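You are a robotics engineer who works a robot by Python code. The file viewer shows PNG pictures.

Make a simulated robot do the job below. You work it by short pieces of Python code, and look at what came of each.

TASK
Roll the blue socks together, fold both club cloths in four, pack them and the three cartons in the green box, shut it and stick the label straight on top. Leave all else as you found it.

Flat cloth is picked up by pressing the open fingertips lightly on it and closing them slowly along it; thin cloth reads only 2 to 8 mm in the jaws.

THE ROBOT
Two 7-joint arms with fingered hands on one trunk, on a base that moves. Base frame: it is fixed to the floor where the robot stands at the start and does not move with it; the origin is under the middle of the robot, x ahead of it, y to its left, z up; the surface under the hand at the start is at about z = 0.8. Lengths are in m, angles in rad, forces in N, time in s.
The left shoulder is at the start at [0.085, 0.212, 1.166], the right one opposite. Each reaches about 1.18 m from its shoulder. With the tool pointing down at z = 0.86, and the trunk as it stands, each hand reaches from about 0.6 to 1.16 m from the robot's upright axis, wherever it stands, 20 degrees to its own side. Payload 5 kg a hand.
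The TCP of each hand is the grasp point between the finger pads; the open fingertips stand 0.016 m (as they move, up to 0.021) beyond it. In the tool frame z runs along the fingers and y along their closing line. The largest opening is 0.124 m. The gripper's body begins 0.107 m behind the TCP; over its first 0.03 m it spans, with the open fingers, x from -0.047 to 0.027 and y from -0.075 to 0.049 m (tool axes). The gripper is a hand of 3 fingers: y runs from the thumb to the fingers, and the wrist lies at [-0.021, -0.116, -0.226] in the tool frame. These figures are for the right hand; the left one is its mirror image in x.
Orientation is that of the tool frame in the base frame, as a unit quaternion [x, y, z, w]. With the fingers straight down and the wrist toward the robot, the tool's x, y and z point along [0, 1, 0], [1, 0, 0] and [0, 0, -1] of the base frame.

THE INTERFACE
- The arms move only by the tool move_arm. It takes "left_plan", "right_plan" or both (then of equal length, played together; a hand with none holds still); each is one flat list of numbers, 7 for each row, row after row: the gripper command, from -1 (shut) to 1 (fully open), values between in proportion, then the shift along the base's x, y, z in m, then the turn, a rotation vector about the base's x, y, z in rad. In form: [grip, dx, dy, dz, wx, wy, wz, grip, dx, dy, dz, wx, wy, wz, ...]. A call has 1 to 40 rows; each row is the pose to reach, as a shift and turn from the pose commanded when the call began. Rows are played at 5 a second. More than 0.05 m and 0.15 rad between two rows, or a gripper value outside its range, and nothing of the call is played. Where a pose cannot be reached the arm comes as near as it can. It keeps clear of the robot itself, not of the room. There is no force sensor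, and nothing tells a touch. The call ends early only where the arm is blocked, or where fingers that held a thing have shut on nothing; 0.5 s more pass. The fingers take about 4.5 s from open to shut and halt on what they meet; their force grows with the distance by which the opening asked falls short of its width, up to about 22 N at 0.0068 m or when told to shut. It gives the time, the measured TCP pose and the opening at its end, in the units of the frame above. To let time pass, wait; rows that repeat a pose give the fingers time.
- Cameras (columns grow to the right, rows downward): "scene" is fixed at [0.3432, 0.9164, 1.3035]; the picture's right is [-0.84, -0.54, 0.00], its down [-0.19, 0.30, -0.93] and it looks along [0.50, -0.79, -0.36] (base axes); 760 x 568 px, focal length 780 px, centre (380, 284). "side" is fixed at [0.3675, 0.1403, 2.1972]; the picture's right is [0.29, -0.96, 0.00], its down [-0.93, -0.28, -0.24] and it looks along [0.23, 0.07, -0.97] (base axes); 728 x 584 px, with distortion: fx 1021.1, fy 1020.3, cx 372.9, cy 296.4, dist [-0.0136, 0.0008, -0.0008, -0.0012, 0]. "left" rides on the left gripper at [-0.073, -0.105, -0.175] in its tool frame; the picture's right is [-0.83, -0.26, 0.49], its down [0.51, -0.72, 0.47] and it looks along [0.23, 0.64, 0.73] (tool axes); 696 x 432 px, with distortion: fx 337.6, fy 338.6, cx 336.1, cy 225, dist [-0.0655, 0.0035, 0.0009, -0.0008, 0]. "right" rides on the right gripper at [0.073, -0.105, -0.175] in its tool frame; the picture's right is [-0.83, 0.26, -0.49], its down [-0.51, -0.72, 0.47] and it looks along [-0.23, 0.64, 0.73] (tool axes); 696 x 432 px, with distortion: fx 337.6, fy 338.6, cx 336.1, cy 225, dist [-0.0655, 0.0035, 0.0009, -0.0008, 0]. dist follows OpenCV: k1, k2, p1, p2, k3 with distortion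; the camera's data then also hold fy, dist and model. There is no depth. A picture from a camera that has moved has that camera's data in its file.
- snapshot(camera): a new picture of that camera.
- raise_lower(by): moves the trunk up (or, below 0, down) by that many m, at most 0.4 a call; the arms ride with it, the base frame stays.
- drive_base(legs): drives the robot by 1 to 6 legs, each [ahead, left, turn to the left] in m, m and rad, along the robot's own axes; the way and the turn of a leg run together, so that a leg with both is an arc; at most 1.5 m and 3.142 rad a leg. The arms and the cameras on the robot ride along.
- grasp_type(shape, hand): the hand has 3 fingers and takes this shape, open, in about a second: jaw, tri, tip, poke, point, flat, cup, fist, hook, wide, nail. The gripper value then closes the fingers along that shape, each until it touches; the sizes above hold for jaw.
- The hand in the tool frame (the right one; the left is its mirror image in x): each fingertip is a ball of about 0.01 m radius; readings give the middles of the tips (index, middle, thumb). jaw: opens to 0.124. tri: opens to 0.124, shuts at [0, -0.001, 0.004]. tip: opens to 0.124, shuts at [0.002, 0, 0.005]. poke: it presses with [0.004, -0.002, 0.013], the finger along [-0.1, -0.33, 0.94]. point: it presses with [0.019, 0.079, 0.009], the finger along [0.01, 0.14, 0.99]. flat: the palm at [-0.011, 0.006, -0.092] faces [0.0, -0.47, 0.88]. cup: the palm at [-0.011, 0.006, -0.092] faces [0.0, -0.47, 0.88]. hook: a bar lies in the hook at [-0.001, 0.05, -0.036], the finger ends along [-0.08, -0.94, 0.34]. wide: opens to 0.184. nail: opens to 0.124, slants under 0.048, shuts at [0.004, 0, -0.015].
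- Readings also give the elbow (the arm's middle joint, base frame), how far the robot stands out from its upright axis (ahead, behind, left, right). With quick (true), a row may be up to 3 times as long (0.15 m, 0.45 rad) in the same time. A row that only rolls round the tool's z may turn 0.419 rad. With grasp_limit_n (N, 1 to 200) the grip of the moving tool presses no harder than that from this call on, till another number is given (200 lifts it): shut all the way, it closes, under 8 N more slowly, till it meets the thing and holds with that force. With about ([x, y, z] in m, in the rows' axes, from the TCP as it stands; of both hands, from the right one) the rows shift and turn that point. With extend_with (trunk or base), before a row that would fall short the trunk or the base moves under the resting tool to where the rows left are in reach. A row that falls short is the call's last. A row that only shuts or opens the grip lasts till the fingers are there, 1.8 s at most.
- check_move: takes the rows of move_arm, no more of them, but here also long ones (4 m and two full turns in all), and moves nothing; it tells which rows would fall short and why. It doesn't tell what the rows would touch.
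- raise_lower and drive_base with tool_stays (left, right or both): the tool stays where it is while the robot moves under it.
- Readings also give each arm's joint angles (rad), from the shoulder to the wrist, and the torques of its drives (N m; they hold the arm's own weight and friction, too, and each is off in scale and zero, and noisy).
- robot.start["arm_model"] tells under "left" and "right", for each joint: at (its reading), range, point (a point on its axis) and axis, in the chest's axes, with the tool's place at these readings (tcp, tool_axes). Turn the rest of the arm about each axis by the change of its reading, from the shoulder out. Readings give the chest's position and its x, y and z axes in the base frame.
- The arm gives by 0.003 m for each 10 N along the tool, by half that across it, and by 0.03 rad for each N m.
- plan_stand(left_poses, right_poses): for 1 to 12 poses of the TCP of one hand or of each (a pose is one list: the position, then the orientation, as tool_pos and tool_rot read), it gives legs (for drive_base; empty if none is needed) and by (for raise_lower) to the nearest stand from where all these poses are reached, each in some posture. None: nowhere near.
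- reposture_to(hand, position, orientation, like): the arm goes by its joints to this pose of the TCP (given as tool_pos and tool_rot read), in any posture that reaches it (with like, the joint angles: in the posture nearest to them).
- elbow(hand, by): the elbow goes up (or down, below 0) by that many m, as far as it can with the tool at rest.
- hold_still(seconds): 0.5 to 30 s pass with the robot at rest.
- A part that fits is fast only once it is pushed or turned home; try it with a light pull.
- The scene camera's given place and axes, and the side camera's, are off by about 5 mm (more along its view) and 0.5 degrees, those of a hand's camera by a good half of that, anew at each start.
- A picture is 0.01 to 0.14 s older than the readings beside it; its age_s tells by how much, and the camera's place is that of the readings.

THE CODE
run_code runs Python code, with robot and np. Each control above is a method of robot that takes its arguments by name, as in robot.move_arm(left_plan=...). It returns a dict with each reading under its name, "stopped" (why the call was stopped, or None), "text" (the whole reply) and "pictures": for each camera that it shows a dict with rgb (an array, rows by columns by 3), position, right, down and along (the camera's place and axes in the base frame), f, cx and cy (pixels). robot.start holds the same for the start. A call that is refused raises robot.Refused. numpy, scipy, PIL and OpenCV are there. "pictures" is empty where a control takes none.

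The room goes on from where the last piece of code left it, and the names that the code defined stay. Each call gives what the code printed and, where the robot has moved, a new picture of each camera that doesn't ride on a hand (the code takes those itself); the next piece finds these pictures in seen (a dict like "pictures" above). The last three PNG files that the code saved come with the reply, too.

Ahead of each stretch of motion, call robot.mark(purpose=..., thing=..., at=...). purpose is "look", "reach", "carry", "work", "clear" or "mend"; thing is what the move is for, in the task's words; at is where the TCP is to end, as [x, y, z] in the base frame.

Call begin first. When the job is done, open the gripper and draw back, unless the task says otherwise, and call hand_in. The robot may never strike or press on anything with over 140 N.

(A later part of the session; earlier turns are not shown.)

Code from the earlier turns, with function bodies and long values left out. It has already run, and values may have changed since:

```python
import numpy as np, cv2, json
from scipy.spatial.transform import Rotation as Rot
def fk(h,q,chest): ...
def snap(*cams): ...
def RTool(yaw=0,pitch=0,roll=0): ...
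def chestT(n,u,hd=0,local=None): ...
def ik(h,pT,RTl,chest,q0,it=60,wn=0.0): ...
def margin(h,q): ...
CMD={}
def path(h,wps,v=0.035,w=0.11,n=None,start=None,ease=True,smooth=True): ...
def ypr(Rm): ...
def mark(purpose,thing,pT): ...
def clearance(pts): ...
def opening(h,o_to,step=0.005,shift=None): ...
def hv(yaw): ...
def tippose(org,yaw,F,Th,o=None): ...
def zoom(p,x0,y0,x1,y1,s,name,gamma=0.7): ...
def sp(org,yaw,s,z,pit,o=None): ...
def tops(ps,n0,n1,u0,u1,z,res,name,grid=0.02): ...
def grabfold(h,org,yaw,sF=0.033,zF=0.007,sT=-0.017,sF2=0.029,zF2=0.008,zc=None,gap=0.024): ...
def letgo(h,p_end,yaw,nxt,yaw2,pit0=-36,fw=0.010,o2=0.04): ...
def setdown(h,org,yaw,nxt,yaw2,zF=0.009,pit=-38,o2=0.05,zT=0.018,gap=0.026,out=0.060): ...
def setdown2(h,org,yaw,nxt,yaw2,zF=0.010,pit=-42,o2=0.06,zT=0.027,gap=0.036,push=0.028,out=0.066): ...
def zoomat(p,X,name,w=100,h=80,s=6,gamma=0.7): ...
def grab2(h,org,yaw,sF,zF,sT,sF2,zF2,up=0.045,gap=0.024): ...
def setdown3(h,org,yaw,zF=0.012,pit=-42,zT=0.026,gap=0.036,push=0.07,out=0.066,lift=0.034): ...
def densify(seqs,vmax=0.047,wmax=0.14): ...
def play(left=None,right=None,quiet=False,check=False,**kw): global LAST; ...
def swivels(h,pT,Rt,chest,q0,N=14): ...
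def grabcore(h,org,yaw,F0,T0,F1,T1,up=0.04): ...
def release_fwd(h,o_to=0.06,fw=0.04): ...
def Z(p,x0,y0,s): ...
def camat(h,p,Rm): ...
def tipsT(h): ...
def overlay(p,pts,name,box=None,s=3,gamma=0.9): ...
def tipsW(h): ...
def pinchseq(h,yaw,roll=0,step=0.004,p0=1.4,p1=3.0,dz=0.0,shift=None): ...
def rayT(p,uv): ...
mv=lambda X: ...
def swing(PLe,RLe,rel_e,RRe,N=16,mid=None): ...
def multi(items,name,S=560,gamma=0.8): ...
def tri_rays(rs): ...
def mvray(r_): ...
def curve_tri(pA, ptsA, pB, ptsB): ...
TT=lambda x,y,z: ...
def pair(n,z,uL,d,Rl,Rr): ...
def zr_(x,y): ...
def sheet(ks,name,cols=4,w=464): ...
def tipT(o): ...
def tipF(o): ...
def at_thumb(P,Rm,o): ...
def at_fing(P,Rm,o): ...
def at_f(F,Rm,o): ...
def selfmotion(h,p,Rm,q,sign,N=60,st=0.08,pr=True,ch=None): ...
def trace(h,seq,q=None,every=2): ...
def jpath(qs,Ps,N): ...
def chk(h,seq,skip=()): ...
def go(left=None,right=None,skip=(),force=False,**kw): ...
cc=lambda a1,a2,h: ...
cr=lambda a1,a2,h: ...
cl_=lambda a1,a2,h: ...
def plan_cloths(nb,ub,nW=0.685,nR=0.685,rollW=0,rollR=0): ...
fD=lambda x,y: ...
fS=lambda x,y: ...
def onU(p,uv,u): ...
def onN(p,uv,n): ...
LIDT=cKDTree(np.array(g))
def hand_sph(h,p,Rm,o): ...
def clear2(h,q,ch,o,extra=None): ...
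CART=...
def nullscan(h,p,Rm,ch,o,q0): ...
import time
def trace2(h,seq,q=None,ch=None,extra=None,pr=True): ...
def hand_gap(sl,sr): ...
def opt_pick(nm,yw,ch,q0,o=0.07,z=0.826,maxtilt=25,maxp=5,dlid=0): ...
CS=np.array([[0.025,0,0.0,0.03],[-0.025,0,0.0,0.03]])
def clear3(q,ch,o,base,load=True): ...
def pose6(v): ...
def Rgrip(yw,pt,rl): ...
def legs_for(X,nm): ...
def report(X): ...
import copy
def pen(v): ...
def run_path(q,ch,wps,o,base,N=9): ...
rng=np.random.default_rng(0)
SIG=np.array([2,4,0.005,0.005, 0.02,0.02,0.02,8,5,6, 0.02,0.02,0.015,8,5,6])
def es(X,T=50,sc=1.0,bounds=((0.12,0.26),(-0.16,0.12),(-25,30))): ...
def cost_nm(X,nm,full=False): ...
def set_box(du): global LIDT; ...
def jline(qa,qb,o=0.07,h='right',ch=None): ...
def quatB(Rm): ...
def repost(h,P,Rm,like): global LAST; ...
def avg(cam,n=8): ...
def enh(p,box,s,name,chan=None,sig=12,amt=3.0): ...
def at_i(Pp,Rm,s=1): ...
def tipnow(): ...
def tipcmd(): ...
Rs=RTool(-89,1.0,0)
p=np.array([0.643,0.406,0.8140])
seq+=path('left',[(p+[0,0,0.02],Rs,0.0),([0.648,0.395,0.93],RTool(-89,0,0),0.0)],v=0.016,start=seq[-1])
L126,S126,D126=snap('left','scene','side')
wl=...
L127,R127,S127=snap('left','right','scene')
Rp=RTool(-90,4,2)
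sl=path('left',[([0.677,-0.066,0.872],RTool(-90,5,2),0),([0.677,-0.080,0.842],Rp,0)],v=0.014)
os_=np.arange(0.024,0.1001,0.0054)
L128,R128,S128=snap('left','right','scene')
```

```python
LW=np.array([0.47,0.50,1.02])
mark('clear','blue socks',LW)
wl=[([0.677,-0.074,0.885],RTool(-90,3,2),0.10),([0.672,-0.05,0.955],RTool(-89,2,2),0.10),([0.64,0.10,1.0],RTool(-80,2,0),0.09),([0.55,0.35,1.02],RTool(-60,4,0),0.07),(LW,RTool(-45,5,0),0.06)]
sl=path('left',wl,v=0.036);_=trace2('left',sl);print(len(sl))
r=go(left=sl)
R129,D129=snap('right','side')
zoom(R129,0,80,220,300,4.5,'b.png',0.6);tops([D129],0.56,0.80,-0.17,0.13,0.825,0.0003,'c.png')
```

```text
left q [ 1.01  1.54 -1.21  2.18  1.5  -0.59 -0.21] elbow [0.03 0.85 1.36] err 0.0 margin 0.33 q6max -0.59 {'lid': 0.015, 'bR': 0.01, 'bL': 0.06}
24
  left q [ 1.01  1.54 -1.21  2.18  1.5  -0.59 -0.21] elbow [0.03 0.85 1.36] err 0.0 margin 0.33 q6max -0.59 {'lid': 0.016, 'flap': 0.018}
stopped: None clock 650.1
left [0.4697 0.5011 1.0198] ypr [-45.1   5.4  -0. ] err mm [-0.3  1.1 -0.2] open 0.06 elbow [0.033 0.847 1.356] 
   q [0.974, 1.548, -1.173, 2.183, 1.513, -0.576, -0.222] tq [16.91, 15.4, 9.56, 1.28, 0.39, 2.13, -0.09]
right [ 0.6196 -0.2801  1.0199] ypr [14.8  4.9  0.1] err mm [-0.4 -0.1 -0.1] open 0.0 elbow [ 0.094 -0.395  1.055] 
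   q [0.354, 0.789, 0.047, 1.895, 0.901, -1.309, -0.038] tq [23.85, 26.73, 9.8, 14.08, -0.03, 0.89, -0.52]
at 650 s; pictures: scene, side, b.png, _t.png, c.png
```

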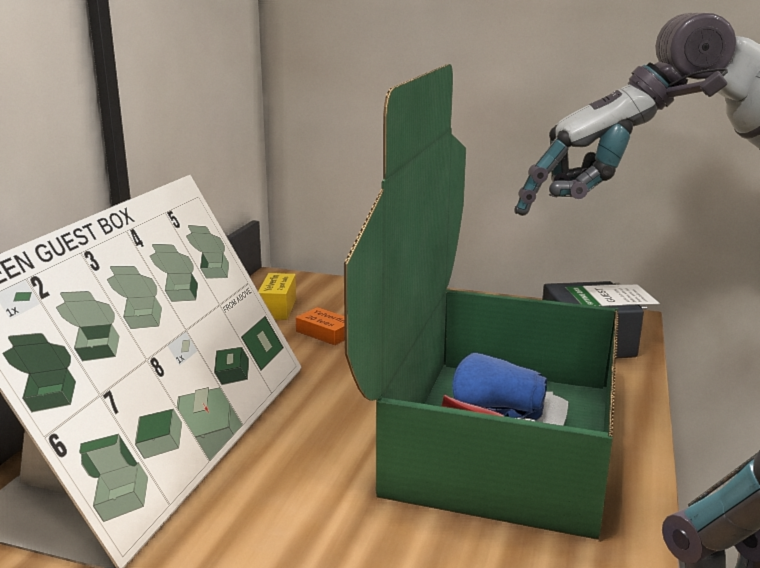

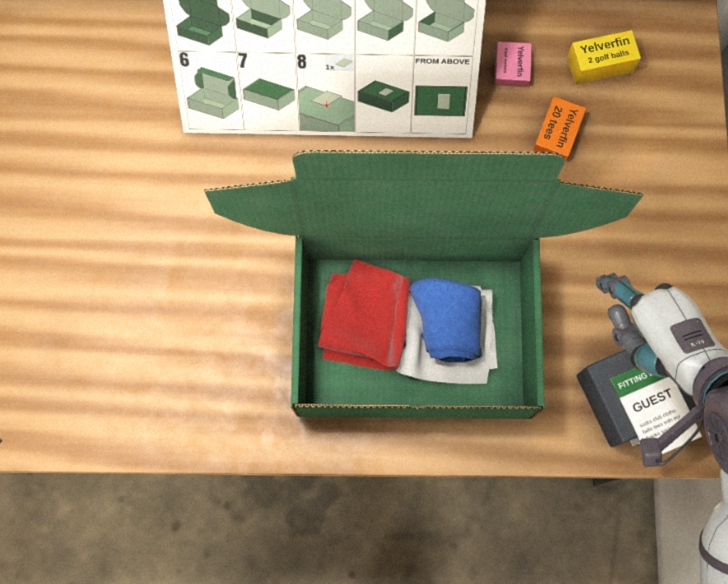

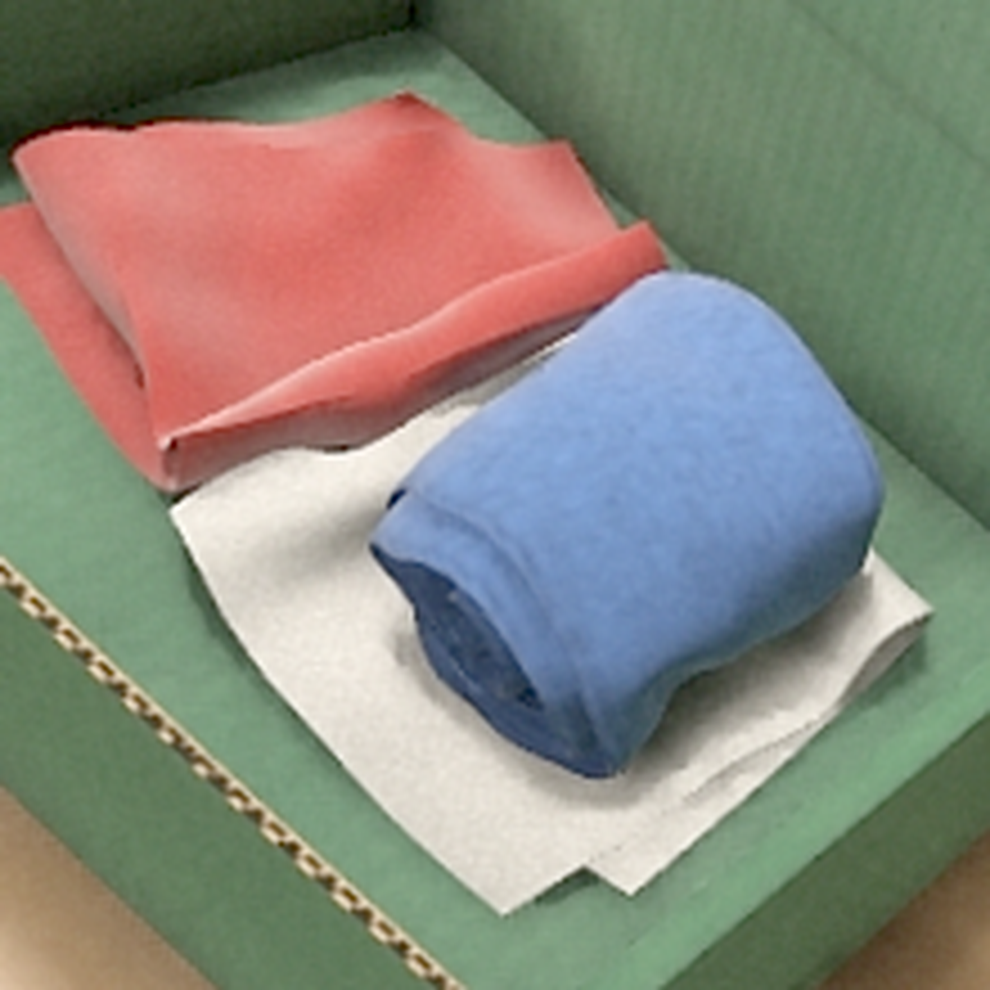

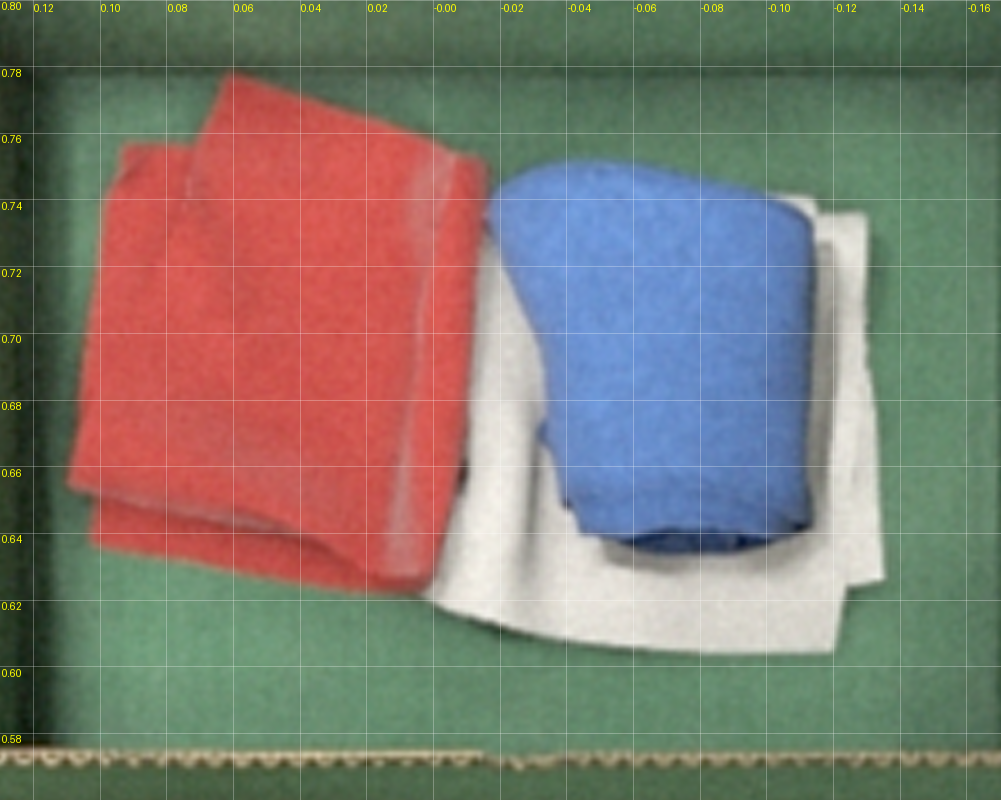

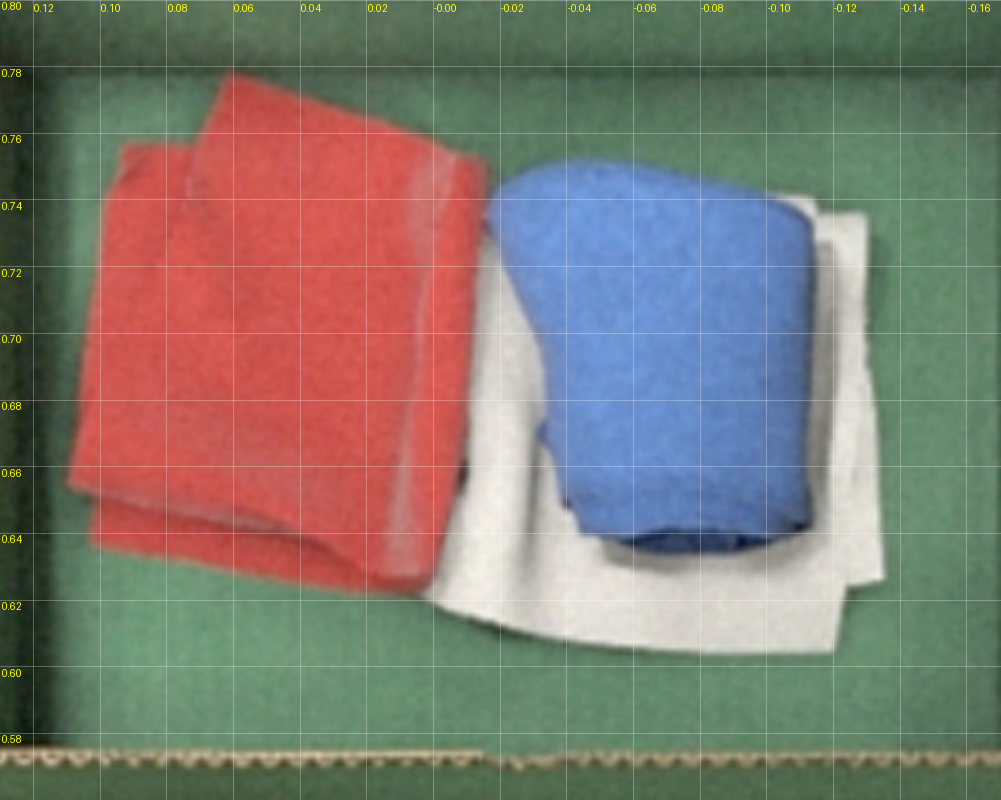

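```python
set_box(0.0)
GP={'yellow':dict(P=np.r_[CART['yellow']['c']+0.015*hv(103.6)[:2],0.833],yw=13.6,o=0.066,pt=(-3,8),rl=(-8,8),place=[0.70,0.014,0.855],prl=-5),
    'orange':dict(P=np.r_[CART['orange']['c'],0.825],yw=68.3,o=0.068,pt=(-4,5),rl=(-8,10),place=[0.635,0.025,0.845],prl=0),
    'pink':dict(P=np.r_[CART['pink']['c'],0.824],yw=86.5,o=0.066,pt=(-3,4),rl=(-10,8),place=[0.64,0.025,0.868],prl=0)}
def drive_cost(q,b0,b1,o):
    worst={}
    for s in np.linspace(0,1,6)[1:-1]:
        b=b0+(b1-b0)*s
        for k,v in clear3(q,chestT(*b),o,b).items(): worst[k]=min(worst.get(k,9),v)
    return sum(pen(v) for v in worst.values()),worst,q
def legsE(X,nm):
    g=GP[nm];x=X[nm];pt=np.clip(x[0],*g['pt']);rl=np.clip(x[1],*g['rl']);Rg=Rgrip(g['yw'],pt,rl)
    Pp=np.array(g['place']);Rp=Rgrip(90,pt,g['prl'])
    return [pose6(x[4:10]),(g['P']+[x[2],x[3],0.04],Rg),(g['P'],Rg)],[pose6(x[10:16]),(Pp+[0,0,0.06],Rp),(Pp,Rp)],g['o']
def costE(X,nm,full=False):
    bP=np.r_[X[nm][16:18],0];bQ=np.r_[X['Q'],0];a,b,o=legsE(X,nm)
    r1=run_path(X['q'],chestT(*bP),a,o,bP);r2=run_path(X['q'],chestT(*bQ),b,o,bQ);r3=drive_cost(X['q'],bP,bQ,o)
    Lp=0;Lr=0
    for w,bb in ((a,bP),(b,bQ)):
        p0,R0_,_,_=fk('right',X['q'],chestT(*bb))
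        Lp+=sum(np.linalg.norm(u-v) for u,v in zip([p0]+[k[0] for k in w[:-1]],[k[0] for k in w]))
        Lr+=sum(np.arccos(np.clip((np.trace(u@v.T)-1)/2,-1,1)) for u,v in zip([R0_]+[k[1] for k in w[:-1]],[k[1] for k in w]))
    x=X[nm];reg=0.05*((x[2]/0.02)**2+(x[3]/0.03)**2)
    if full: return r1,r2,r3,Lp,Lr
    return r1[0]+r2[0]+r3[0]+reg+5*Lp+1.5*Lr+3*np.linalg.norm(bP-bQ)
SIGE=np.r_[SIG,0.01,0.02]
def esE(X,T,fixq=False,names=None):
    names=names or list(GP);t0=time.time();C={nm:costE(X,nm) for nm in names};it=0
    while time.time()-t0<T:
        it+=1;Y=copy.deepcopy(X);s=10**rng.uniform(-0.8,0.3)
        if it%4==0:
            ch0=chestT(0,0,0);p,Rm,_,_=fk('right',X['q'],ch0);m=rng.random()
            if m<0.3 or fixq: Y['Q']=X['Q']+s*rng.normal(size=2)*0.02
            elif m<0.55: Y['q']=ik('right',p,Rm,ch0,X['q']+s*rng.normal(size=7)*0.15)[0]
            else: Y['q']=ik('right',p+s*rng.normal(size=3)*[0.015,0.015,0.02],Rot.from_rotvec(s*rng.normal(size=3)*0.1).as_matrix()@Rm,ch0,X['q'])[0]
            D={nm:costE(Y,nm) for nm in names}
            if sum(D.values())<sum(C.values()): X,C=Y,D
        else:
            nm=names[rng.integers(len(names))];Y[nm]=X[nm]+s*SIGE*rng.normal(size=18)*(rng.random(18)<0.3)
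            Y[nm][0]=np.clip(Y[nm][0],*GP[nm]['pt']);Y[nm][1]=np.clip(Y[nm][1],*GP[nm]['rl']);Y[nm][16]=min(Y[nm][16],0.27)
            d=costE(Y,nm)
            if d<C[nm]: X=Y;C[nm]=d
    print(it,{k:round(float(v),1) for k,v in C.items()});return X
def reportE(X,names=None):
    p,Rm,pts,_=fk('right',X['q'],chestT(0,0,0));print('Q',np.round(X['Q'],3),'lane rel',np.round(p,3),ypr(Rm),np.round(X['q'],2),'elbow',np.round(pts[3],2))
    for nm in names or GP:
        r1,r2,r3,Lp,Lr=costE(X,nm,True);print(nm,np.round(X[nm],2).tolist(),round(Lp,2),round(Lr,2))
        for r_ in (r1,r2,r3): print('    ',round(r_[0],2),np.round(r_[2],2),{k:round(float(v),3) for k,v in r_[1].items() if v<0.05})
XE={'Q':np.array([0.03,0.06])}
XE['q']=ik('right',np.array([0.65,-0.38,0.99]),RTool(25,5,0),chestT(0,0,0),np.array([0.42,0.5,0.15,1.85,0.8,-1.5,-0.3]))[0]
XE['yellow']=np.array([5,3,0,0, 0.98,-0.32,0.93,18,5,2, 0.66,-0.12,0.99,55,4,0, 0.22,0.01])
XE['orange']=np.array([3,5,0,0, 0.93,-0.30,0.92,48,4,3, 0.64,-0.12,0.99,55,4,0, 0.2,0.01])
XE['pink']=np.array([3,0,0,-0.02, 0.99,-0.28,0.92,60,4,0, 0.64,-0.12,0.99,55,4,0, 0.27,-0.02])
XE=esE(XE,110);reportE(XE)
```

```text
2832 {'yellow': 30.8, 'orange': 10.7, 'pink': 22.3}
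Q [-0.034  0.035] lane rel [ 0.67  -0.384  0.992] [12.2 24.  -7.8] [ 0.23  0.43  0.19  1.99  0.59 -1.06 -0.27] elbow [ 0.08 -0.42  0.95]
yellow [-3.0, 8.0, 0.0, 0.0, 1.09, -0.27, 0.92, 54.34, 2.47, 26.35, 0.63, -0.17, 0.99, 60.41, 0.36, -18.6, 0.26, -0.0] 0.76 3.24
     6.24 [ 0.76  0.41 -0.32  1.18  0.72 -1.12 -0.1 ] {'lid': 0.029, 'wall': 0.042, 'disp': 0.043, 'rail': 0.045}
     15.07 [ 0.84  0.24 -0.6   1.26  1.05 -1.41 -1.13] {'lid': 0.012, 'wall': 0.048}
     0.0 [ 0.23  0.43  0.19  1.99  0.59 -1.06 -0.27] {}
orange [4.96, 10.0, -0.01, -0.02, 0.94, -0.28, 0.88, 42.54, 17.79, 7.73, 0.64, -0.14, 0.99, 22.65, 22.42, -12.32, 0.24, -0.0] 0.7 2.54
     2.56 [ 0.78  0.42 -0.34  1.08  1.26 -1.44 -1.09] {'lid': 0.037, 'wall': 0.042, 'disp': 0.047}
     0.01 [ 0.72  0.28 -0.54  1.38  1.16 -1.43 -1.09] {'bF': 0.049}
     0.0 [ 0.23  0.43  0.19  1.99  0.59 -1.06 -0.27] {}
pink [4.0, -2.4, -0.01, -0.03, 1.1, -0.21, 0.85, 67.58, 24.48, -31.49, 0.63, -0.22, 0.99, 40.58, 14.35, -5.33, 0.27, -0.01] 0.8 3.08
     12.64 [ 1.03  0.34 -0.7   0.78  1.44 -1.3  -1.46] {'lid': 0.027, 'board': 0.039, 'wall': 0.034, 'disp': 0.034}
     0.0 [ 0.75  0.28 -0.55  1.4   1.16 -1.45 -1.05] {}
     0.01 [ 0.23  0.43  0.19  1.99  0.59 -1.06 -0.27] {'wall': 0.049}
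at 650 s; pictures: none, as the robot has not moved
```

```python
def tr3(q,base,wps,o,N=14,tag=''):
    b=np.r_[base,0.0];ch=chestT(*b);p,Rm,_,_=fk('right',q,ch)
    seq=path('right',[(np.array(a,float),R_,o) for a,R_ in wps],start=(p,Rm,o),n=N,ease=False);worst={};mm=9;em=0;tor=9
    for P_,Rr,_ in seq:
        q,e,pts=ik('right',P_,Rr,ch,q);em=max(em,e);mm=min(mm,margin('right',q))
        for k,v in clear2('right',q,ch,o).items(): worst[k]=min(worst.get(k,9),v)
        tor=min(tor,clear3(q,ch,o,b)['torso']-0.02)
    print('   ',tag,np.round(q,2),'elb',np.round(pts[3],2),'err',round(em,4),'marg',round(mm,2),'torso',round(tor,2),{k:round(float(v),3) for k,v in worst.items() if v<0.06 and k!='table'})
    return q
def lane(rel,Rm,eu):
    ch=chestT(0,0,0);q=ik('right',np.array(rel),Rm,ch,np.array([0.35,0.7,0.05,1.9,0.9,-1.3,-0.05]))[0]
    c=[(q,fk('right',q,ch)[2][3])]+selfmotion('right',np.array(rel),Rm,q,-1,N=25,st=0.04,pr=False,ch=ch)+selfmotion('right',np.array(rel),Rm,q,1,N=8,st=0.04,pr=False,ch=ch)
    return min(c,key=lambda t:abs(t[1][1]-eu))
for ub,eu in [(0.0,-0.41),(0.03,-0.45),(0.07,-0.49),(-0.04,-0.38)]:
    qL,el=lane([0.66,-0.36-ub,0.99],RTool(25,8,0),eu);print('ub',ub,np.round(qL,2),np.round(el,2))
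    g=GP['yellow'];Rg=Rgrip(13.6,6,5);tr3(qL,(0.23,ub),[([1.02,-0.32,0.92],RTool(17,7,3)),(g['P']+[0,0,0.05],Rg),(g['P'],Rg)],0.066,tag='Y')
    g=GP['orange'];Rg=Rgrip(68.3,4,8);tr3(qL,(0.23,ub),[([0.95,-0.30,0.91],RTool(45,8,6)),(g['P']+[0,-0.005,0.035],Rg),(g['P'],Rg)],0.068,tag='O')
    g=GP['pink'];Rg=Rgrip(86.5,4,0);tr3(qL,(0.27,ub),[([1.04,-0.27,0.90],RTool(55,8,0)),(g['P']+[0,-0.02,0.035],Rg),(g['P'],Rg)],0.066,tag='P')
    tr3(qL,(0.0,ub),[([0.65,-0.15,0.99],RTool(55,6,-2)),([0.69,0.01,0.92],Rgrip(90,5,-7)),([0.695,0.014,0.855],Rgrip(90,5,-7))],0.06,tag='place')
```

```text
ub 0.0 [ 0.41  0.42  0.18  1.88  0.76 -1.47 -0.38] [ 0.16 -0.41  0.97]
    Y [ 0.69  0.21  0.01  1.19  0.51 -1.07 -0.36] elb [ 0.52 -0.31  1.  ] err 0.0002 marg 0.56 torso 0.21 {'lid': -0.021, 'wall': 0.049, 'disp': 0.017, 'rail': 0.032, 'back': 0.052}
    O [ 0.76  0.31 -0.15  1.07  1.06 -1.52 -1.15] elb [ 0.53 -0.35  1.02] err 0.0003 marg 0.44 torso 0.22 {'lid': 0.008, 'board': 0.05, 'wall': 0.046, 'disp': 0.028}
    P [ 0.99  0.21 -0.28  0.71  1.06 -1.48 -1.53] elb [ 0.66 -0.3   1.09] err 0.0 marg 0.47 torso 0.22 {'lid': -0.027, 'board': 0.03, 'wall': 0.049, 'disp': 0.015, 'back': 0.041}
    place [ 0.68  0.17 -0.42  1.4   0.99 -1.43 -1.17] elb [ 0.28 -0.28  0.99] err 0.0 marg 0.44 torso 0.18 {'lid': 0.017, 'bF': 0.04, 'bR': 0.04, 'bL': 0.037}
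ub 0.03 [ 0.4   0.51  0.16  1.84  0.84 -1.42 -0.37] [ 0.15 -0.45  0.98]
    Y [ 0.7   0.28 -0.03  1.16  0.59 -1.05 -0.36] elb [ 0.52 -0.31  1.01] err 0.0002 marg 0.61 torso 0.23 {'lid': -0.021, 'wall': 0.046, 'disp': 0.03, 'rail': 0.032, 'back': 0.052}
    O [ 0.78  0.37 -0.2   1.04  1.13 -1.51 -1.17] elb [ 0.53 -0.35  1.04] err 0.0003 marg 0.46 torso 0.25 {'lid': 0.006, 'board': 0.05, 'wall': 0.042, 'disp': 0.043}
    P [ 1.01  0.25 -0.32  0.68  1.12 -1.48 -1.56] elb [ 0.66 -0.29  1.1 ] err 0.0 marg 0.48 torso 0.26 {'lid': -0.035, 'board': 0.03, 'wall': 0.046, 'disp': 0.032, 'back': 0.041}
    place [ 0.69  0.23 -0.45  1.41  1.06 -1.41 -1.18] elb [ 0.28 -0.28  0.99] err 0.0 marg 0.49 torso 0.2 {'lid': 0.017, 'wall': 0.059, 'bF': 0.042, 'bR': 0.042, 'bL': 0.037}
ub 0.07 [ 0.38  0.62  0.15  1.79  0.94 -1.35 -0.38] [ 0.14 -0.49  1.01]
    Y [ 0.72  0.36 -0.07  1.12  0.68 -1.02 -0.38] elb [ 0.52 -0.31  1.02] err 0.0002 marg 0.67 torso 0.26 {'lid': -0.023, 'wall': 0.045, 'disp': 0.048, 'rail': 0.032, 'back': 0.052}
    O [ 0.8   0.43 -0.23  0.99  1.2  -1.5  -1.22] elb [ 0.54 -0.33  1.05] err 0.0003 marg 0.47 torso 0.29 {'lid': 0.0, 'board': 0.05, 'wall': 0.042}
    P [ 1.04  0.3  -0.36  0.62  1.18 -1.49 -1.61] elb [ 0.66 -0.27  1.11] err 0.0 marg 0.48 torso 0.29 {'lid': -0.049, 'board': 0.03, 'wall': 0.046, 'disp': 0.053, 'back': 0.041}
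    place [ 0.69  0.31 -0.46  1.42  1.13 -1.4  -1.19] elb [ 0.28 -0.27  1.  ] err 0.0 marg 0.53 torso 0.23 {'lid': 0.017, 'wall': 0.058, 'bF': 0.046, 'bR': 0.046, 'bL': 0.037}
ub -0.04 [ 0.42  0.36  0.15  1.92  0.69 -1.49 -0.35] [ 0.17 -0.38  0.96]
    Y [ 0.69  0.16  0.    1.22  0.44 -1.07 -0.32] elb [ 0.52 -0.33  0.99] err 0.0002 marg 0.54 torso 0.19 {'lid': -0.015, 'wall': 0.044, 'disp': 0.009, 'rail': 0.032, 'back': 0.052}
    O [ 0.75  0.27 -0.16  1.11  1.02 -1.51 -1.11] elb [ 0.53 -0.37  1.02] err 0.0003 marg 0.45 torso 0.2 {'lid': 0.015, 'board': 0.05, 'wall': 0.041, 'disp': 0.019}
    P [ 0.98  0.16 -0.29  0.73  1.03 -1.47 -1.49] elb [ 0.66 -0.32  1.09] err 0.0 marg 0.49 torso 0.2 {'lid': -0.013, 'board': 0.03, 'wall': 0.044, 'disp': 0.005, 'back': 0.041}
    place [ 0.69  0.11 -0.44  1.38  0.94 -1.42 -1.15] elb [ 0.29 -0.29  0.99] err 0.0 marg 0.43 torso 0.17 {'lid': 0.017, 'wall': 0.059, 'bF': 0.039, 'bR': 0.039, 'bL': 0.037}
at 650 s; pictures: none, as the robot has not moved
```

```python
def costF(X,nm,full=False):
    g=GP[nm];x=X[nm];pt=np.clip(x[0],*g['pt']);rl=np.clip(x[1],*g['rl']);Rg=Rgrip(g['yw'],pt,rl);o=g['o']
    bQ=np.r_[X['Q'],0];bP=np.r_[x[10:12],0];L=pose6(x[4:10])
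    r2=run_path(X['q'],chestT(*bQ),[L],o,bQ,N=6);qL=r2[2]
    r3=drive_cost(qL,bP,bQ,o)
    r1=run_path(qL,chestT(*bP),[(g['P']+[x[2],x[3],0.045],Rg),(g['P'],Rg)],o,bP,N=7)
    p0,R0_,_,_=fk('right',X['q'],chestT(*bQ));LP=L[0]+bP-bQ
    Lp=np.linalg.norm(L[0]-p0)+np.linalg.norm(LP-g['P'])
    ang=lambda u,v:np.arccos(np.clip((np.trace(u@v.T)-1)/2,-1,1))
    Lr=ang(R0_,L[1])+ang(L[1],Rg);reg=0.1*((x[2]/0.02)**2+(x[3]/0.03)**2)
    if full: return r1,r2,r3,Lp,Lr
    return r1[0]+r2[0]+r3[0]+reg+3*Lp+1.0*Lr+2*np.linalg.norm(bP-bQ)
OVER=(np.array([0.655,-0.06,0.985]),RTool(80,4,-4))
SIGF=np.array([2,3,0.005,0.005,0.015,0.015,0.015,6,4,4,0.01,0.02])
def esF(X,T,names=None,fixq=False):
    names=names or list(GP);t0=time.time();C={nm:costF(X,nm) for nm in names};it=0
    def reach(X):
        b=np.r_[X['Q'],0];return run_path(X['q'],chestT(*b),[(np.array([0.69,0.014,0.86]),Rgrip(90,4,-8))],0.06,b,N=3)[0]
    c0=reach(X)
    while time.time()-t0<T:
        it+=1;Y=copy.deepcopy(X);s=10**rng.uniform(-0.8,0.3)
        if it%6==0 and not fixq:
            Y['Q']=X['Q']+s*rng.normal(size=2)*0.02*(rng.random()<0.6)
            Y['q']=ik('right',OVER[0],OVER[1],chestT(*Y['Q'],0),X['q']+s*rng.normal(size=7)*0.12)[0]
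            D={nm:costF(Y,nm) for nm in names};c1=reach(Y)
            if sum(D.values())+c1<sum(C.values())+c0: X,C,c0=Y,D,c1
        else:
            nm=names[rng.integers(len(names))];d_=s*SIGF*rng.normal(size=12)*(rng.random(12)<0.35)
            if rng.random()<0.3: d_[4:6]=-d_[10:12]
            Y[nm]=X[nm]+d_
            Y[nm][0]=np.clip(Y[nm][0],*GP[nm]['pt']);Y[nm][1]=np.clip(Y[nm][1],*GP[nm]['rl']);Y[nm][10]=min(Y[nm][10],0.27)
            d=costF(Y,nm)
            if d<C[nm]: X=Y;C[nm]=d
    print(it,{k:round(float(v),1) for k,v in C.items()},round(c0,1));return X
def reportF(X,names=None):
    print('Q',np.round(X['Q'],3),np.round(X['q'],2),'elbow',np.round(fk('right',X['q'],chestT(*X['Q'],0))[2][3],2))
    for nm in names or GP:
        r1,r2,r3,Lp,Lr=costF(X,nm,True);print(nm,np.round(X[nm],2).tolist(),round(Lp,2),round(Lr,2))
        for tg,r_ in (('out',r2),('drv',r3),('pick',r1)): print('    ',tg,round(r_[0],2),np.round(r_[2],2),{k:round(float(v),3) for k,v in r_[1].items() if v<0.05})
RES={}
for tag,Q,q0 in [('mid',[-0.06,0.05],[0.85,0.5,-0.7,1.4,1.3,-1.25,-1.0]),('up',[-0.03,0.15],[1.4,0.75,-1.6,1.4,1.9,-0.9,-1.0])]:
    XF={'Q':np.array(Q)};XF['q']=ik('right',OVER[0],OVER[1],chestT(*Q,0),np.array(q0))[0];du=Q[1]
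    XF['yellow']=np.array([5,5,0,0, 0.68,-0.33+du,0.98,18,5,2, 0.24,0.0-0.02])
    XF['orange']=np.array([3,5,0,0, 0.66,-0.31+du,0.98,40,4,3, 0.22,0.0-0.02])
    XF['pink']=np.array([3,0,0,-0.02, 0.70,-0.28+du,0.98,45,4,0, 0.27,0.0-0.04])
    XF=esF(XF,55);reportF(XF);RES[tag]=XF
```

```text
2082 {'yellow': 15.7, 'orange': 7.2, 'pink': 57.5} 2.7
Q [-0.016  0.07 ] [ 0.71  0.43 -0.35  1.67  1.17 -1.56 -0.88] elbow [ 0.26 -0.33  1.02]
yellow [-2.28, 8.0, -0.0, -0.02, 0.63, -0.33, 0.98, -32.61, -14.34, 12.78, 0.27, 0.01] 0.51 2.77
     out 0.0 [ 0.46  0.51  0.07  1.83  0.49 -1.71  0.67] {'marg': 0.05}
     drv 0.11 [ 0.46  0.51  0.07  1.83  0.49 -1.71  0.67] {'lid': 0.047, 'marg': 0.05}
     pick 10.69 [ 0.71  0.4  -0.24  1.23  0.69 -1.15 -0.14] {'lid': 0.022, 'wall': 0.04, 'disp': 0.041, 'rail': 0.045, 'marg': 0.05}
orange [5.0, 10.0, 0.02, -0.01, 0.61, -0.33, 0.97, 11.85, 22.89, -0.8, 0.27, 0.03] 0.5 2.3
     out 0.0 [ 0.12  0.45  0.28  2.02  0.74 -1.06 -0.26] {'disp': 0.05}
     drv 0.07 [ 0.12  0.45  0.28  2.02  0.74 -1.06 -0.26] {'lid': 0.047, 'disp': 0.05}
     pick 2.63 [ 0.71  0.47 -0.3   1.17  1.28 -1.46 -1.09] {'lid': 0.036, 'wall': 0.045, 'disp': 0.046}
pink [4.0, -2.2, 0.01, -0.01, 0.69, -0.14, 1.08, 20.72, 7.88, -11.52, 0.27, -0.04] 0.42 2.18
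     out 6.69 [ 0.66  0.42 -0.27  1.99  0.42 -1.55  0.  ] {'lid': 0.025}
     drv 31.41 [ 0.66  0.42 -0.27  1.99  0.42 -1.55  0.  ] {'lid': -0.006, 'disp': 0.047}
     pick 15.27 [ 0.98  0.24 -0.48  0.79  1.21 -1.38 -1.45] {'lid': 0.017, 'board': 0.039, 'wall': 0.035, 'disp': 0.047}
1969 {'yellow': 32.0, 'orange': 34.7, 'pink': 34.3} 2.7
Q [-0.131  0.194] [ 1.67  0.77 -1.91  1.21  2.42 -0.87 -1.39] elbow [ 0.24 -0.33  1.35]
yellow [-0.74, 8.0, -0.01, 0.0, 0.64, -0.15, 1.04, 61.42, -18.88, 0.25, 0.2, 0.09] 0.34 1.45
     out 0.0 [ 1.96  0.73 -2.22  1.23  2.18 -0.96 -0.82] {}
     drv 28.48 [ 1.96  0.73 -2.22  1.23  2.18 -0.96 -0.82] {'lid': -0.003}
     pick 0.32 [ 1.53  0.63 -2.12  0.84  2.37 -0.4  -0.4 ] {'lid': 0.047, 'rail': 0.046, 'q6': 0.048}
orange [5.0, -8.0, 0.03, -0.01, 0.67, -0.12, 1.07, 62.16, -21.61, 1.25, 0.14, 0.04] 0.37 1.06
     out 0.01 [ 1.97  0.63 -2.21  1.13  2.21 -1.06 -0.81] {'lid': 0.049}
     drv 30.42 [ 1.97  0.63 -2.21  1.13  2.21 -1.06 -0.81] {'lid': -0.005}
     pick 1.2 [ 1.4   0.64 -1.82  0.91  2.47 -0.67 -1.51] {'lid': 0.04, 'wall': 0.045}
pink [-3.0, 0.95, 0.0, -0.03, 0.7, -0.17, 1.06, 74.3, 8.8, 5.17, 0.27, 0.11] 0.39 0.52
     out 3.47 [ 1.67  0.72 -1.83  0.78  2.59 -1.25 -1.45] {'lid': 0.032, 'marg': 0.047}
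     drv 26.97 [ 1.67  0.72 -1.83  0.78  2.59 -1.25 -1.45] {'lid': -0.002, 'marg': 0.047}
     pick 1.25 [ 1.43  0.47 -1.9   0.61  2.48 -1.11 -1.69] {'lid': 0.048, 'board': 0.04, 'marg': 0.047}
at 650 s; pictures: none, as the robot has not moved
```

```python
def legs_for(X,nm):
    g=GP[nm];x=X[nm];pt=np.clip(x[0],*g['pt']);rl=np.clip(x[1],*g['rl']);Rg=Rgrip(g['yw'],pt,rl)
    Pp=np.array(g['place']);Rp=Rgrip(90,pt,g['prl'])
    return [pose6(x[4:10]),(g['P']+[x[2],x[3],0.05],Rg),(g['P'],Rg)],[pose6(x[10:16]),(Pp+[0,0,0.07],Rp),(Pp,Rp)],g['o']
GP['yellow']['place']=[0.69,0.014,0.855];GP['yellow']['prl']=-9
PICK={k:(0,0,0,8) for k in GP}
X3={'base':np.array([0.25,0.11,0.0])}
X3['q']=ik('right',np.array([0.78,-0.24,1.19]),RTool(80,0,0),chestT(*X3['base']),np.array([2.0,0.8,-2.2,1.6,2.2,-1.0,-0.8]))[0]
X3['orange']=np.array([3,-3,0,0, 0.93,-0.24,1.10,72,0,0, 0.66,-0.1,1.12,85,0,0.])
X3['yellow']=np.array([3,5,0,0, 0.98,-0.27,1.10,50,0,0, 0.66,-0.1,1.12,85,0,0.])
X3['pink']=np.array([0,0,0,-0.03, 0.98,-0.25,1.10,85,0,0, 0.66,-0.1,1.12,85,0,0.])
report(X3)
X3=es(X3,100,1.0,bounds=((0.15,0.27),(-0.05,0.3),(-30,30)));report(X3)
```

```text
base [0.25 0.11 0.  ] hub [ 0.78 -0.24  1.19] [80.  0. -0.] [ 2.29  1.34 -2.15  1.93  2.21 -1.11 -0.98] elbow [ 0.39 -0.56  1.44]
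yellow [3.0, 5.0, 0.0, 0.0, 0.98, -0.27, 1.1, 50.0, 0.0, 0.0, 0.66, -0.1, 1.12, 85.0, 0.0, 0.0] 1.01
     199.66 [ 1.65  0.75 -2.31  1.12  2.29 -0.17 -0.29] {'lid': 0.02, 'wall': -0.078, 'rail': 0.05, 'marg': 0.037, 'q6': 0.027}
     216.0 [ 1.67  0.89 -2.29  2.12  1.07 -0.25 -0.21] {'lid': 0.014, 'wall': -0.078, 'marg': 0.037, 'q6': 0.035}
orange [3.0, -3.0, 0.0, 0.0, 0.93, -0.24, 1.1, 72.0, 0.0, 0.0, 0.66, -0.1, 1.12, 85.0, 0.0, 0.0] 0.96
     193.81 [ 1.5   0.87 -2.01  1.22  2.54 -0.62 -1.51] {'lid': 0.019, 'wall': -0.078}
     219.62 [ 1.7   0.84 -2.37  2.14  1.28 -0.23 -0.29] {'lid': 0.01, 'wall': -0.078, 'bF': 0.049, 'marg': 0.035, 'q6': 0.033}
pink [0.0, 0.0, 0.0, -0.03, 0.98, -0.25, 1.1, 85.0, 0.0, 0.0, 0.66, -0.1, 1.12, 85.0, 0.0, 0.0] 1.02
     188.43 [ 1.41  0.36 -1.97  0.36  2.66 -1.21 -1.83] {'lid': 0.02, 'board': 0.039, 'wall': -0.078, 'marg': 0.041}
     217.81 [ 1.75  0.83 -2.37  2.18  1.26 -0.31 -0.21] {'lid': 0.009, 'wall': -0.078, 'bL': 0.05, 'marg': 0.035, 'q6': 0.041}
2337 {'yellow': np.float64(10.0), 'orange': np.float64(11.7), 'pink': np.float64(10.7)}
base [ 0.27   0.253 11.942] hub [ 0.777 -0.292  1.199] [97.   4.8  0.9] [ 2.05  1.75 -1.77  1.63  2.26 -1.71 -1.48] elbow [ 0.38 -0.43  1.35]
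yellow [-3.05, 7.94, -0.0, 0.01, 0.97, -0.26, 1.05, 75.64, 3.15, 5.93, 0.67, -0.15, 1.1, 92.12, 10.38, -7.23] 1.01
     1.53 [ 1.52  1.12 -2.13  0.99  2.58 -0.45 -0.73] {'lid': 0.039, 'wall': 0.049, 'rail': 0.045, 'marg': 0.048}
     3.52 [ 1.74  1.46 -2.38  2.21  1.37 -0.39 -0.76] {'lid': 0.037, 'wall': 0.047, 'marg': 0.038, 'q6': 0.049}
orange [-6.06, 9.64, -0.01, 0.01, 0.93, -0.19, 1.09, 92.29, 6.52, 2.26, 0.68, -0.31, 1.13, 92.13, -3.42, 3.5] 1.08
     4.43 [ 1.47  1.12 -2.05  0.99  2.63 -0.99 -1.56] {'lid': 0.031, 'wall': 0.049, 'marg': 0.043}
     3.24 [ 1.73  1.43 -2.43  2.25  1.42 -0.44 -0.7 ] {'lid': 0.048, 'wall': 0.047, 'bF': 0.049, 'bL': 0.046, 'marg': 0.034}
pink [-2.83, -4.25, -0.01, -0.03, 0.96, -0.29, 1.06, 85.99, -6.74, 14.35, 0.6, -0.12, 1.06, 98.99, 14.88, 6.72] 1.07
     3.8 [ 1.39  0.91 -1.86  0.74  2.55 -1.07 -1.89] {'lid': 0.043, 'board': 0.033, 'wall': 0.049}
     2.39 [ 1.76  1.47 -2.39  2.27  1.5  -0.49 -0.77] {'lid': 0.047, 'wall': 0.047, 'bL': 0.048, 'marg': 0.036}
at 650 s; pictures: none, as the robot has not moved
```

```python
def tr4(q,b,wps,o,N=16,tag='',pr=True):
    b=np.array(b,float);ch=chestT(*b);p,Rm,_,_=fk('right',q,ch)
    seq=path('right',[(np.array(a,float),R_,o) for a,R_ in wps],start=(p,Rm,o),n=N,ease=False);worst={};mm=9;em=0;q6=-9
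    for P_,Rr,_ in seq:
        q,e,pts=ik('right',P_,Rr,ch,q);em=max(em,e);mm=min(mm,margin('right',q));q6=max(q6,q[5])
        for k,v in clear2('right',q,ch,o).items(): worst[k]=min(worst.get(k,9),v)
        C=P_+CS[:,:3]@Rr.T;worst['load']=min(worst.get('load',9),(LIDT.query(C)[0]-0.033).min())
    if pr: print('   ',tag,np.round(q,2),'elb',np.round(pts[3],2),'err',round(em,4),'marg',round(mm,2),'q6',round(q6,2),{k:round(float(v),3) for k,v in worst.items() if v<0.06 and k!='table'})
    return q
HUB=(np.array([0.78,-0.275,1.195]),RTool(90,0,0))
def down_wps(nm):
    g=GP[nm]
    if nm=='yellow': Rg=Rgrip(13.6,0,6);return [([0.97,-0.28,1.11],RTool(65,0,3)),([1.06,-0.285,0.96],RTool(28,0,6)),(g['P']+[0,0,0.05],Rg),(g['P'],Rg)]
    if nm=='orange': Rg=Rgrip(68.3,0,6);return [([0.92,-0.25,1.13],RTool(82,0,3)),([0.975,-0.237,0.97],RTool(72,0,6)),(g['P']+[0,0,0.05],Rg),(g['P'],Rg)]
    Rg=Rgrip(86.5,0,0);return [([0.97,-0.26,1.09],RTool(88,0,0)),([1.07,-0.23,0.91],Rg),(g['P']+[0,-0.012,0.035],Rg),(g['P'],Rg)]
def place_wps(nm):
    g=GP[nm];Rp=Rgrip(90,0,g['prl']);Pp=np.array(g['place'])
    return [([0.675,-0.17,1.14],RTool(90,0,-3)),([min(Pp[0],0.675),-0.02,1.0],Rp),(Pp+[0,0,0.06],Rp),(Pp,Rp)]
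for b in [(0.26,0.24,10),(0.26,0.24,0),(0.27,0.21,0),(0.24,0.24,-10)]:
    ch=chestT(*b);q=ik('right',HUB[0],HUB[1],ch,np.array([2.05,1.75,-1.77,1.63,2.26,-1.71,-1.48]))[0]
    for qq,el in [(q,None)]+selfmotion('right',HUB[0],HUB[1],q,-1,N=2,st=0.15,pr=False,ch=ch)[1:]:
        print(b,'hub',np.round(qq,2),np.round(fk('right',qq,ch)[2][3],2))
        for nm in GP: tr4(qq,b,down_wps(nm),GP[nm]['o'],tag=nm)
        tr4(qq,b,place_wps('yellow'),0.06,tag='placeY');tr4(qq,b,place_wps('orange'),0.06,tag='placeO')
```

```text
(0.26, 0.24, 10) hub [ 2.04  1.7  -1.77  1.72  2.18 -1.56 -1.33] [ 0.37 -0.44  1.36]
    yellow [ 1.46  1.1  -2.01  1.01  2.43 -0.4  -0.65] elb [ 0.61 -0.33  1.3 ] err 0.0 marg 0.43 q6 -0.4 {'lid': 0.021, 'wall': 0.039, 'rail': 0.027, 'back': 0.047, 'load': 0.051}
    orange [ 1.41  1.1  -1.93  1.    2.62 -0.95 -1.61] elb [ 0.6  -0.33  1.29] err 0.0 marg 0.24 q6 -0.95 {'lid': 0.016, 'board': 0.046, 'wall': 0.039, 'load': 0.051}
    pink [ 1.35  0.72 -1.85  0.44  2.62 -1.26 -1.93] elb [ 0.71 -0.19  1.23] err 0.0001 marg 0.24 q6 -1.26 {'lid': -0.01, 'board': 0.022, 'wall': 0.039, 'back': 0.04, 'load': 0.049}
    placeY [ 1.67  1.39 -2.31  2.18  1.51 -0.35 -0.87] elb [ 0.5  -0.41  1.35] err 0.0 marg 0.16 q6 -0.35 {'lid': 0.028, 'wall': 0.032, 'bL': 0.032, 'load': 0.029}
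    placeO [ 1.64  1.38 -2.32  2.2   1.59 -0.4  -0.86] elb [ 0.5  -0.4   1.34] err 0.0 marg 0.15 q6 -0.4 {'lid': 0.023, 'wall': 0.031, 'bF': 0.05, 'bL': 0.021, 'load': 0.032}
(0.26, 0.24, 10) hub [ 2.27  1.71 -1.96  1.72  2.15 -1.59 -1.31] [ 0.37 -0.44  1.35]
    yellow [ 1.55  1.07 -2.17  1.01  2.61 -0.37 -0.76] elb [ 0.62 -0.32  1.31] err 0.0 marg 0.25 q6 -0.37 {'lid': 0.025, 'wall': 0.039, 'rail': 0.027, 'back': 0.047, 'load': 0.051}
    orange [ 1.5   1.08 -2.11  1.    2.75 -0.93 -1.67] elb [ 0.62 -0.33  1.31] err 0.0 marg 0.11 q6 -0.93 {'lid': 0.019, 'board': 0.046, 'wall': 0.039, 'load': 0.051}
    pink [ 1.39  0.71 -2.03  0.44  2.78 -1.25 -1.96] elb [ 0.71 -0.19  1.24] err 0.0001 marg 0.08 q6 -1.24 {'lid': -0.014, 'board': 0.022, 'wall': 0.04, 'back': 0.04, 'load': 0.049}
    placeY [ 1.88  1.34 -2.55  2.18  1.52 -0.28 -0.86] elb [ 0.51 -0.4   1.37] err 0.0001 marg 0.02 q6 -0.28 {'lid': 0.028, 'wall': 0.034, 'bL': 0.033, 'load': 0.029}
    placeO [ 1.83  1.33 -2.54  2.2   1.63 -0.34 -0.87] elb [ 0.52 -0.4   1.36] err 0.0 marg 0.02 q6 -0.34 {'lid': 0.023, 'wall': 0.034, 'bF': 0.05, 'bL': 0.021, 'load': 0.032}
(0.26, 0.24, 0) hub [ 2.03  1.44 -1.83  1.64  2.25 -1.49 -1.38] [ 0.36 -0.44  1.4 ]
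    yellow [ 1.46  0.84 -1.98  0.85  2.43 -0.47 -0.68] elb [ 0.6  -0.31  1.28] err 0.0 marg 0.44 q6 -0.47 {'lid': 0.008, 'wall': 0.043, 'rail': 0.027, 'back': 0.047, 'load': 0.051}
    orange [ 1.4   0.85 -1.86  0.84  2.54 -1.04 -1.59] elb [ 0.59 -0.31  1.26] err 0.0 marg 0.32 q6 -1.04 {'lid': 0.001, 'board': 0.046, 'wall': 0.043, 'load': 0.051}
    pink [ 1.43  0.55 -2.01  0.48  2.72 -1.22 -1.92] elb [ 0.69 -0.12  1.2 ] err 0.0227 marg 0.02 q6 -1.22 {'lid': -0.034, 'board': -0.009, 'wall': 0.043, 'back': 0.046, 'load': 0.049}
    placeY [ 1.59  1.19 -2.17  2.11  1.6  -0.41 -0.95] elb [ 0.47 -0.4   1.33] err 0.0 marg 0.23 q6 -0.41 {'lid': 0.028, 'wall': 0.026, 'bL': 0.032, 'load': 0.029}
    placeO [ 1.57  1.18 -2.18  2.14  1.67 -0.47 -0.92] elb [ 0.47 -0.4   1.33] err 0.0 marg 0.22 q6 -0.47 {'lid': 0.023, 'wall': 0.026, 'bF': 0.05, 'bL': 0.021, 'load': 0.032}
(0.26, 0.24, 0) hub [ 1.83  1.45 -1.61  1.64  2.22 -1.52 -1.37] [ 0.36 -0.44  1.39]
    yellow [ 1.38  0.86 -1.79  0.85  2.22 -0.52 -0.59] elb [ 0.59 -0.31  1.26] err 0.0 marg 0.53 q6 -0.52 {'lid': 0.003, 'wall': 0.042, 'rail': 0.027, 'back': 0.047, 'load': 0.051}
    orange [ 1.32  0.86 -1.67  0.84  2.39 -1.08 -1.54] elb [ 0.58 -0.31  1.24] err 0.0 marg 0.47 q6 -1.08 {'lid': -0.003, 'board': 0.046, 'wall': 0.043, 'load': 0.051}
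    pink [ 1.34  0.37 -1.76  0.05  2.52 -1.44 -2.  ] elb [ 0.67 -0.19  1.23] err 0.0312 marg 0.02 q6 -1.42 {'lid': -0.043, 'board': 0.005, 'wall': 0.043, 'back': 0.053, 'load': 0.049}
    placeY [ 1.42  1.22 -1.96  2.11  1.56 -0.48 -0.94] elb [ 0.45 -0.41  1.31] err 0.0 marg 0.23 q6 -0.48 {'lid': 0.028, 'wall': 0.026, 'bL': 0.032, 'load': 0.029}
    placeO [ 1.39  1.22 -1.98  2.14  1.62 -0.55 -0.91] elb [ 0.45 -0.41  1.3 ] err 0.0 marg 0.22 q6 -0.55 {'lid': 0.023, 'wall': 0.026, 'bF': 0.05, 'bL': 0.021, 'load': 0.032}
(0.27, 0.21, 0) hub [ 2.03  1.46 -1.83  1.73  2.24 -1.46 -1.32] [ 0.37 -0.47  1.39]
    yellow [ 1.5   0.87 -2.03  0.98  2.33 -0.4  -0.54] elb [ 0.6  -0.35  1.29] err 0.0 marg 0.47 q6 -0.4 {'lid': 0.023, 'wall': 0.011, 'rail': 0.027, 'back': 0.047, 'load': 0.051}
    orange [ 1.42  0.88 -1.87  0.97  2.5  -0.96 -1.52] elb [ 0.59 -0.35  1.27] err 0.0 marg 0.36 q6 -0.96 {'lid': 0.016, 'board': 0.046, 'wall': 0.012, 'load': 0.051}
    pink [ 1.34  0.37 -1.8   0.11  2.53 -1.39 -1.97] elb [ 0.7  -0.16  1.21] err 0.0024 marg 0.08 q6 -1.31 {'lid': -0.037, 'board': 0.022, 'wall': 0.012, 'back': 0.04, 'load': 0.049}
    placeY [ 1.57  1.15 -2.16  2.14  1.43 -0.39 -0.75] elb [ 0.5  -0.43  1.33] err 0.0 marg 0.19 q6 -0.39 {'lid': 0.028, 'wall': -0.004, 'bL': 0.032, 'load': 0.029}
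    placeO [ 1.55  1.14 -2.18  2.17  1.53 -0.45 -0.74] elb [ 0.5  -0.42  1.32] err 0.0 marg 0.17 q6 -0.45 {'lid': 0.023, 'wall': -0.004, 'bF': 0.05, 'bL': 0.021, 'load': 0.032}
(0.27, 0.21, 0) hub [ 1.83  1.46 -1.61  1.73  2.22 -1.47 -1.31] [ 0.37 -0.47  1.38]
    yellow [ 1.41  0.89 -1.84  0.98  2.12 -0.45 -0.44] elb [ 0.59 -0.35  1.27] err 0.0 marg 0.58 q6 -0.45 {'lid': 0.018, 'wall': 0.011, 'rail': 0.027, 'back': 0.047, 'load': 0.051}
    orange [ 1.33  0.89 -1.69  0.97  2.36 -1.01 -1.47] elb [ 0.58 -0.35  1.25] err 0.0 marg 0.5 q6 -1.01 {'lid': 0.013, 'board': 0.046, 'wall': 0.011, 'load': 0.051}
    pink [ 1.33  0.37 -1.62  0.11  2.36 -1.4  -1.96] elb [ 0.7  -0.16  1.21] err 0.0024 marg 0.08 q6 -1.34 {'lid': -0.038, 'board': 0.022, 'wall': 0.011, 'back': 0.04, 'load': 0.049}
    placeY [ 1.4   1.18 -1.96  2.14  1.42 -0.48 -0.78] elb [ 0.48 -0.43  1.3 ] err 0.0 marg 0.19 q6 -0.48 {'lid': 0.028, 'wall': -0.004, 'bL': 0.032, 'load': 0.029}
    placeO [ 1.38  1.17 -1.98  2.17  1.5  -0.53 -0.76] elb [ 0.48 -0.43  1.29] err 0.0 marg 0.17 q6 -0.53 {'lid': 0.023, 'wall': -0.004, 'bF': 0.05, 'bL': 0.021, 'load': 0.032}
(0.24, 0.24, -10) hub [ 2.    1.14 -1.88  1.49  2.34 -1.45 -1.47] [ 0.36 -0.42  1.43]
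    yellow [ 1.41  0.46 -1.92  0.41  2.52 -0.67 -0.85] elb [ 0.59 -0.22  1.23] err 0.0003 marg 0.34 q6 -0.64 {'lid': -0.033, 'rail': 0.027, 'back': 0.047, 'load': 0.051}
    orange [ 1.38  0.46 -1.83  0.4   2.54 -1.24 -1.68] elb [ 0.59 -0.22  1.22] err 0.0002 marg 0.32 q6 -1.2 {'lid': -0.041, 'board': 0.046, 'load': 0.051}
    pink [ 1.47  0.35 -2.06  0.45  2.75 -1.23 -1.92] elb [ 0.64 -0.1   1.2 ] err 0.0734 marg 0.11 q6 -1.23 {'lid': -0.02, 'board': -0.015, 'load': 0.049}
    placeY [ 1.59  0.96 -2.11  1.98  1.77 -0.46 -1.08] elb [ 0.44 -0.39  1.32] err 0.0 marg 0.36 q6 -0.46 {'lid': 0.028, 'wall': 0.032, 'bL': 0.032, 'load': 0.029}
    placeO [ 1.58  0.95 -2.14  2.02  1.82 -0.54 -1.03] elb [ 0.44 -0.39  1.32] err 0.0 marg 0.35 q6 -0.54 {'lid': 0.023, 'wall': 0.032, 'bF': 0.05, 'bL': 0.021, 'load': 0.032}
(0.24, 0.24, -10) hub [ 1.84  1.15 -1.65  1.49  2.26 -1.51 -1.42] [ 0.36 -0.43  1.4 ]
    yellow [ 1.37  0.47 -1.72  0.41  2.31 -0.7  -0.8 ] elb [ 0.59 -0.22  1.22] err 0.0003 marg 0.38 q6 -0.67 {'lid': -0.037, 'rail': 0.027, 'back': 0.047, 'load': 0.051}
    orange [ 1.34  0.46 -1.65  0.4   2.36 -1.26 -1.65] elb [ 0.59 -0.22  1.21] err 0.0002 marg 0.36 q6 -1.24 {'lid': -0.045, 'board': 0.046, 'load': 0.051}
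    pink [ 1.43  0.38 -1.87  0.48  2.56 -1.24 -1.87] elb [ 0.64 -0.11  1.21] err 0.0731 marg 0.13 q6 -1.24 {'lid': -0.027, 'board': -0.014, 'load': 0.049}
    placeY [ 1.43  1.   -1.91  1.98  1.68 -0.57 -1.05] elb [ 0.41 -0.4   1.28] err 0.0 marg 0.36 q6 -0.57 {'lid': 0.028, 'wall': 0.031, 'bL': 0.032, 'load': 0.029}
    placeO [ 1.42  1.   -1.93  2.02  1.73 -0.64 -0.99] elb [ 0.41 -0.4   1.28] err 0.0 marg 0.35 q6 -0.64 {'lid': 0.023, 'wall': 0.031, 'bF': 0.05, 'bL': 0.021, 'load': 0.032}
at 650 s; pictures: none, as the robot has not moved
```

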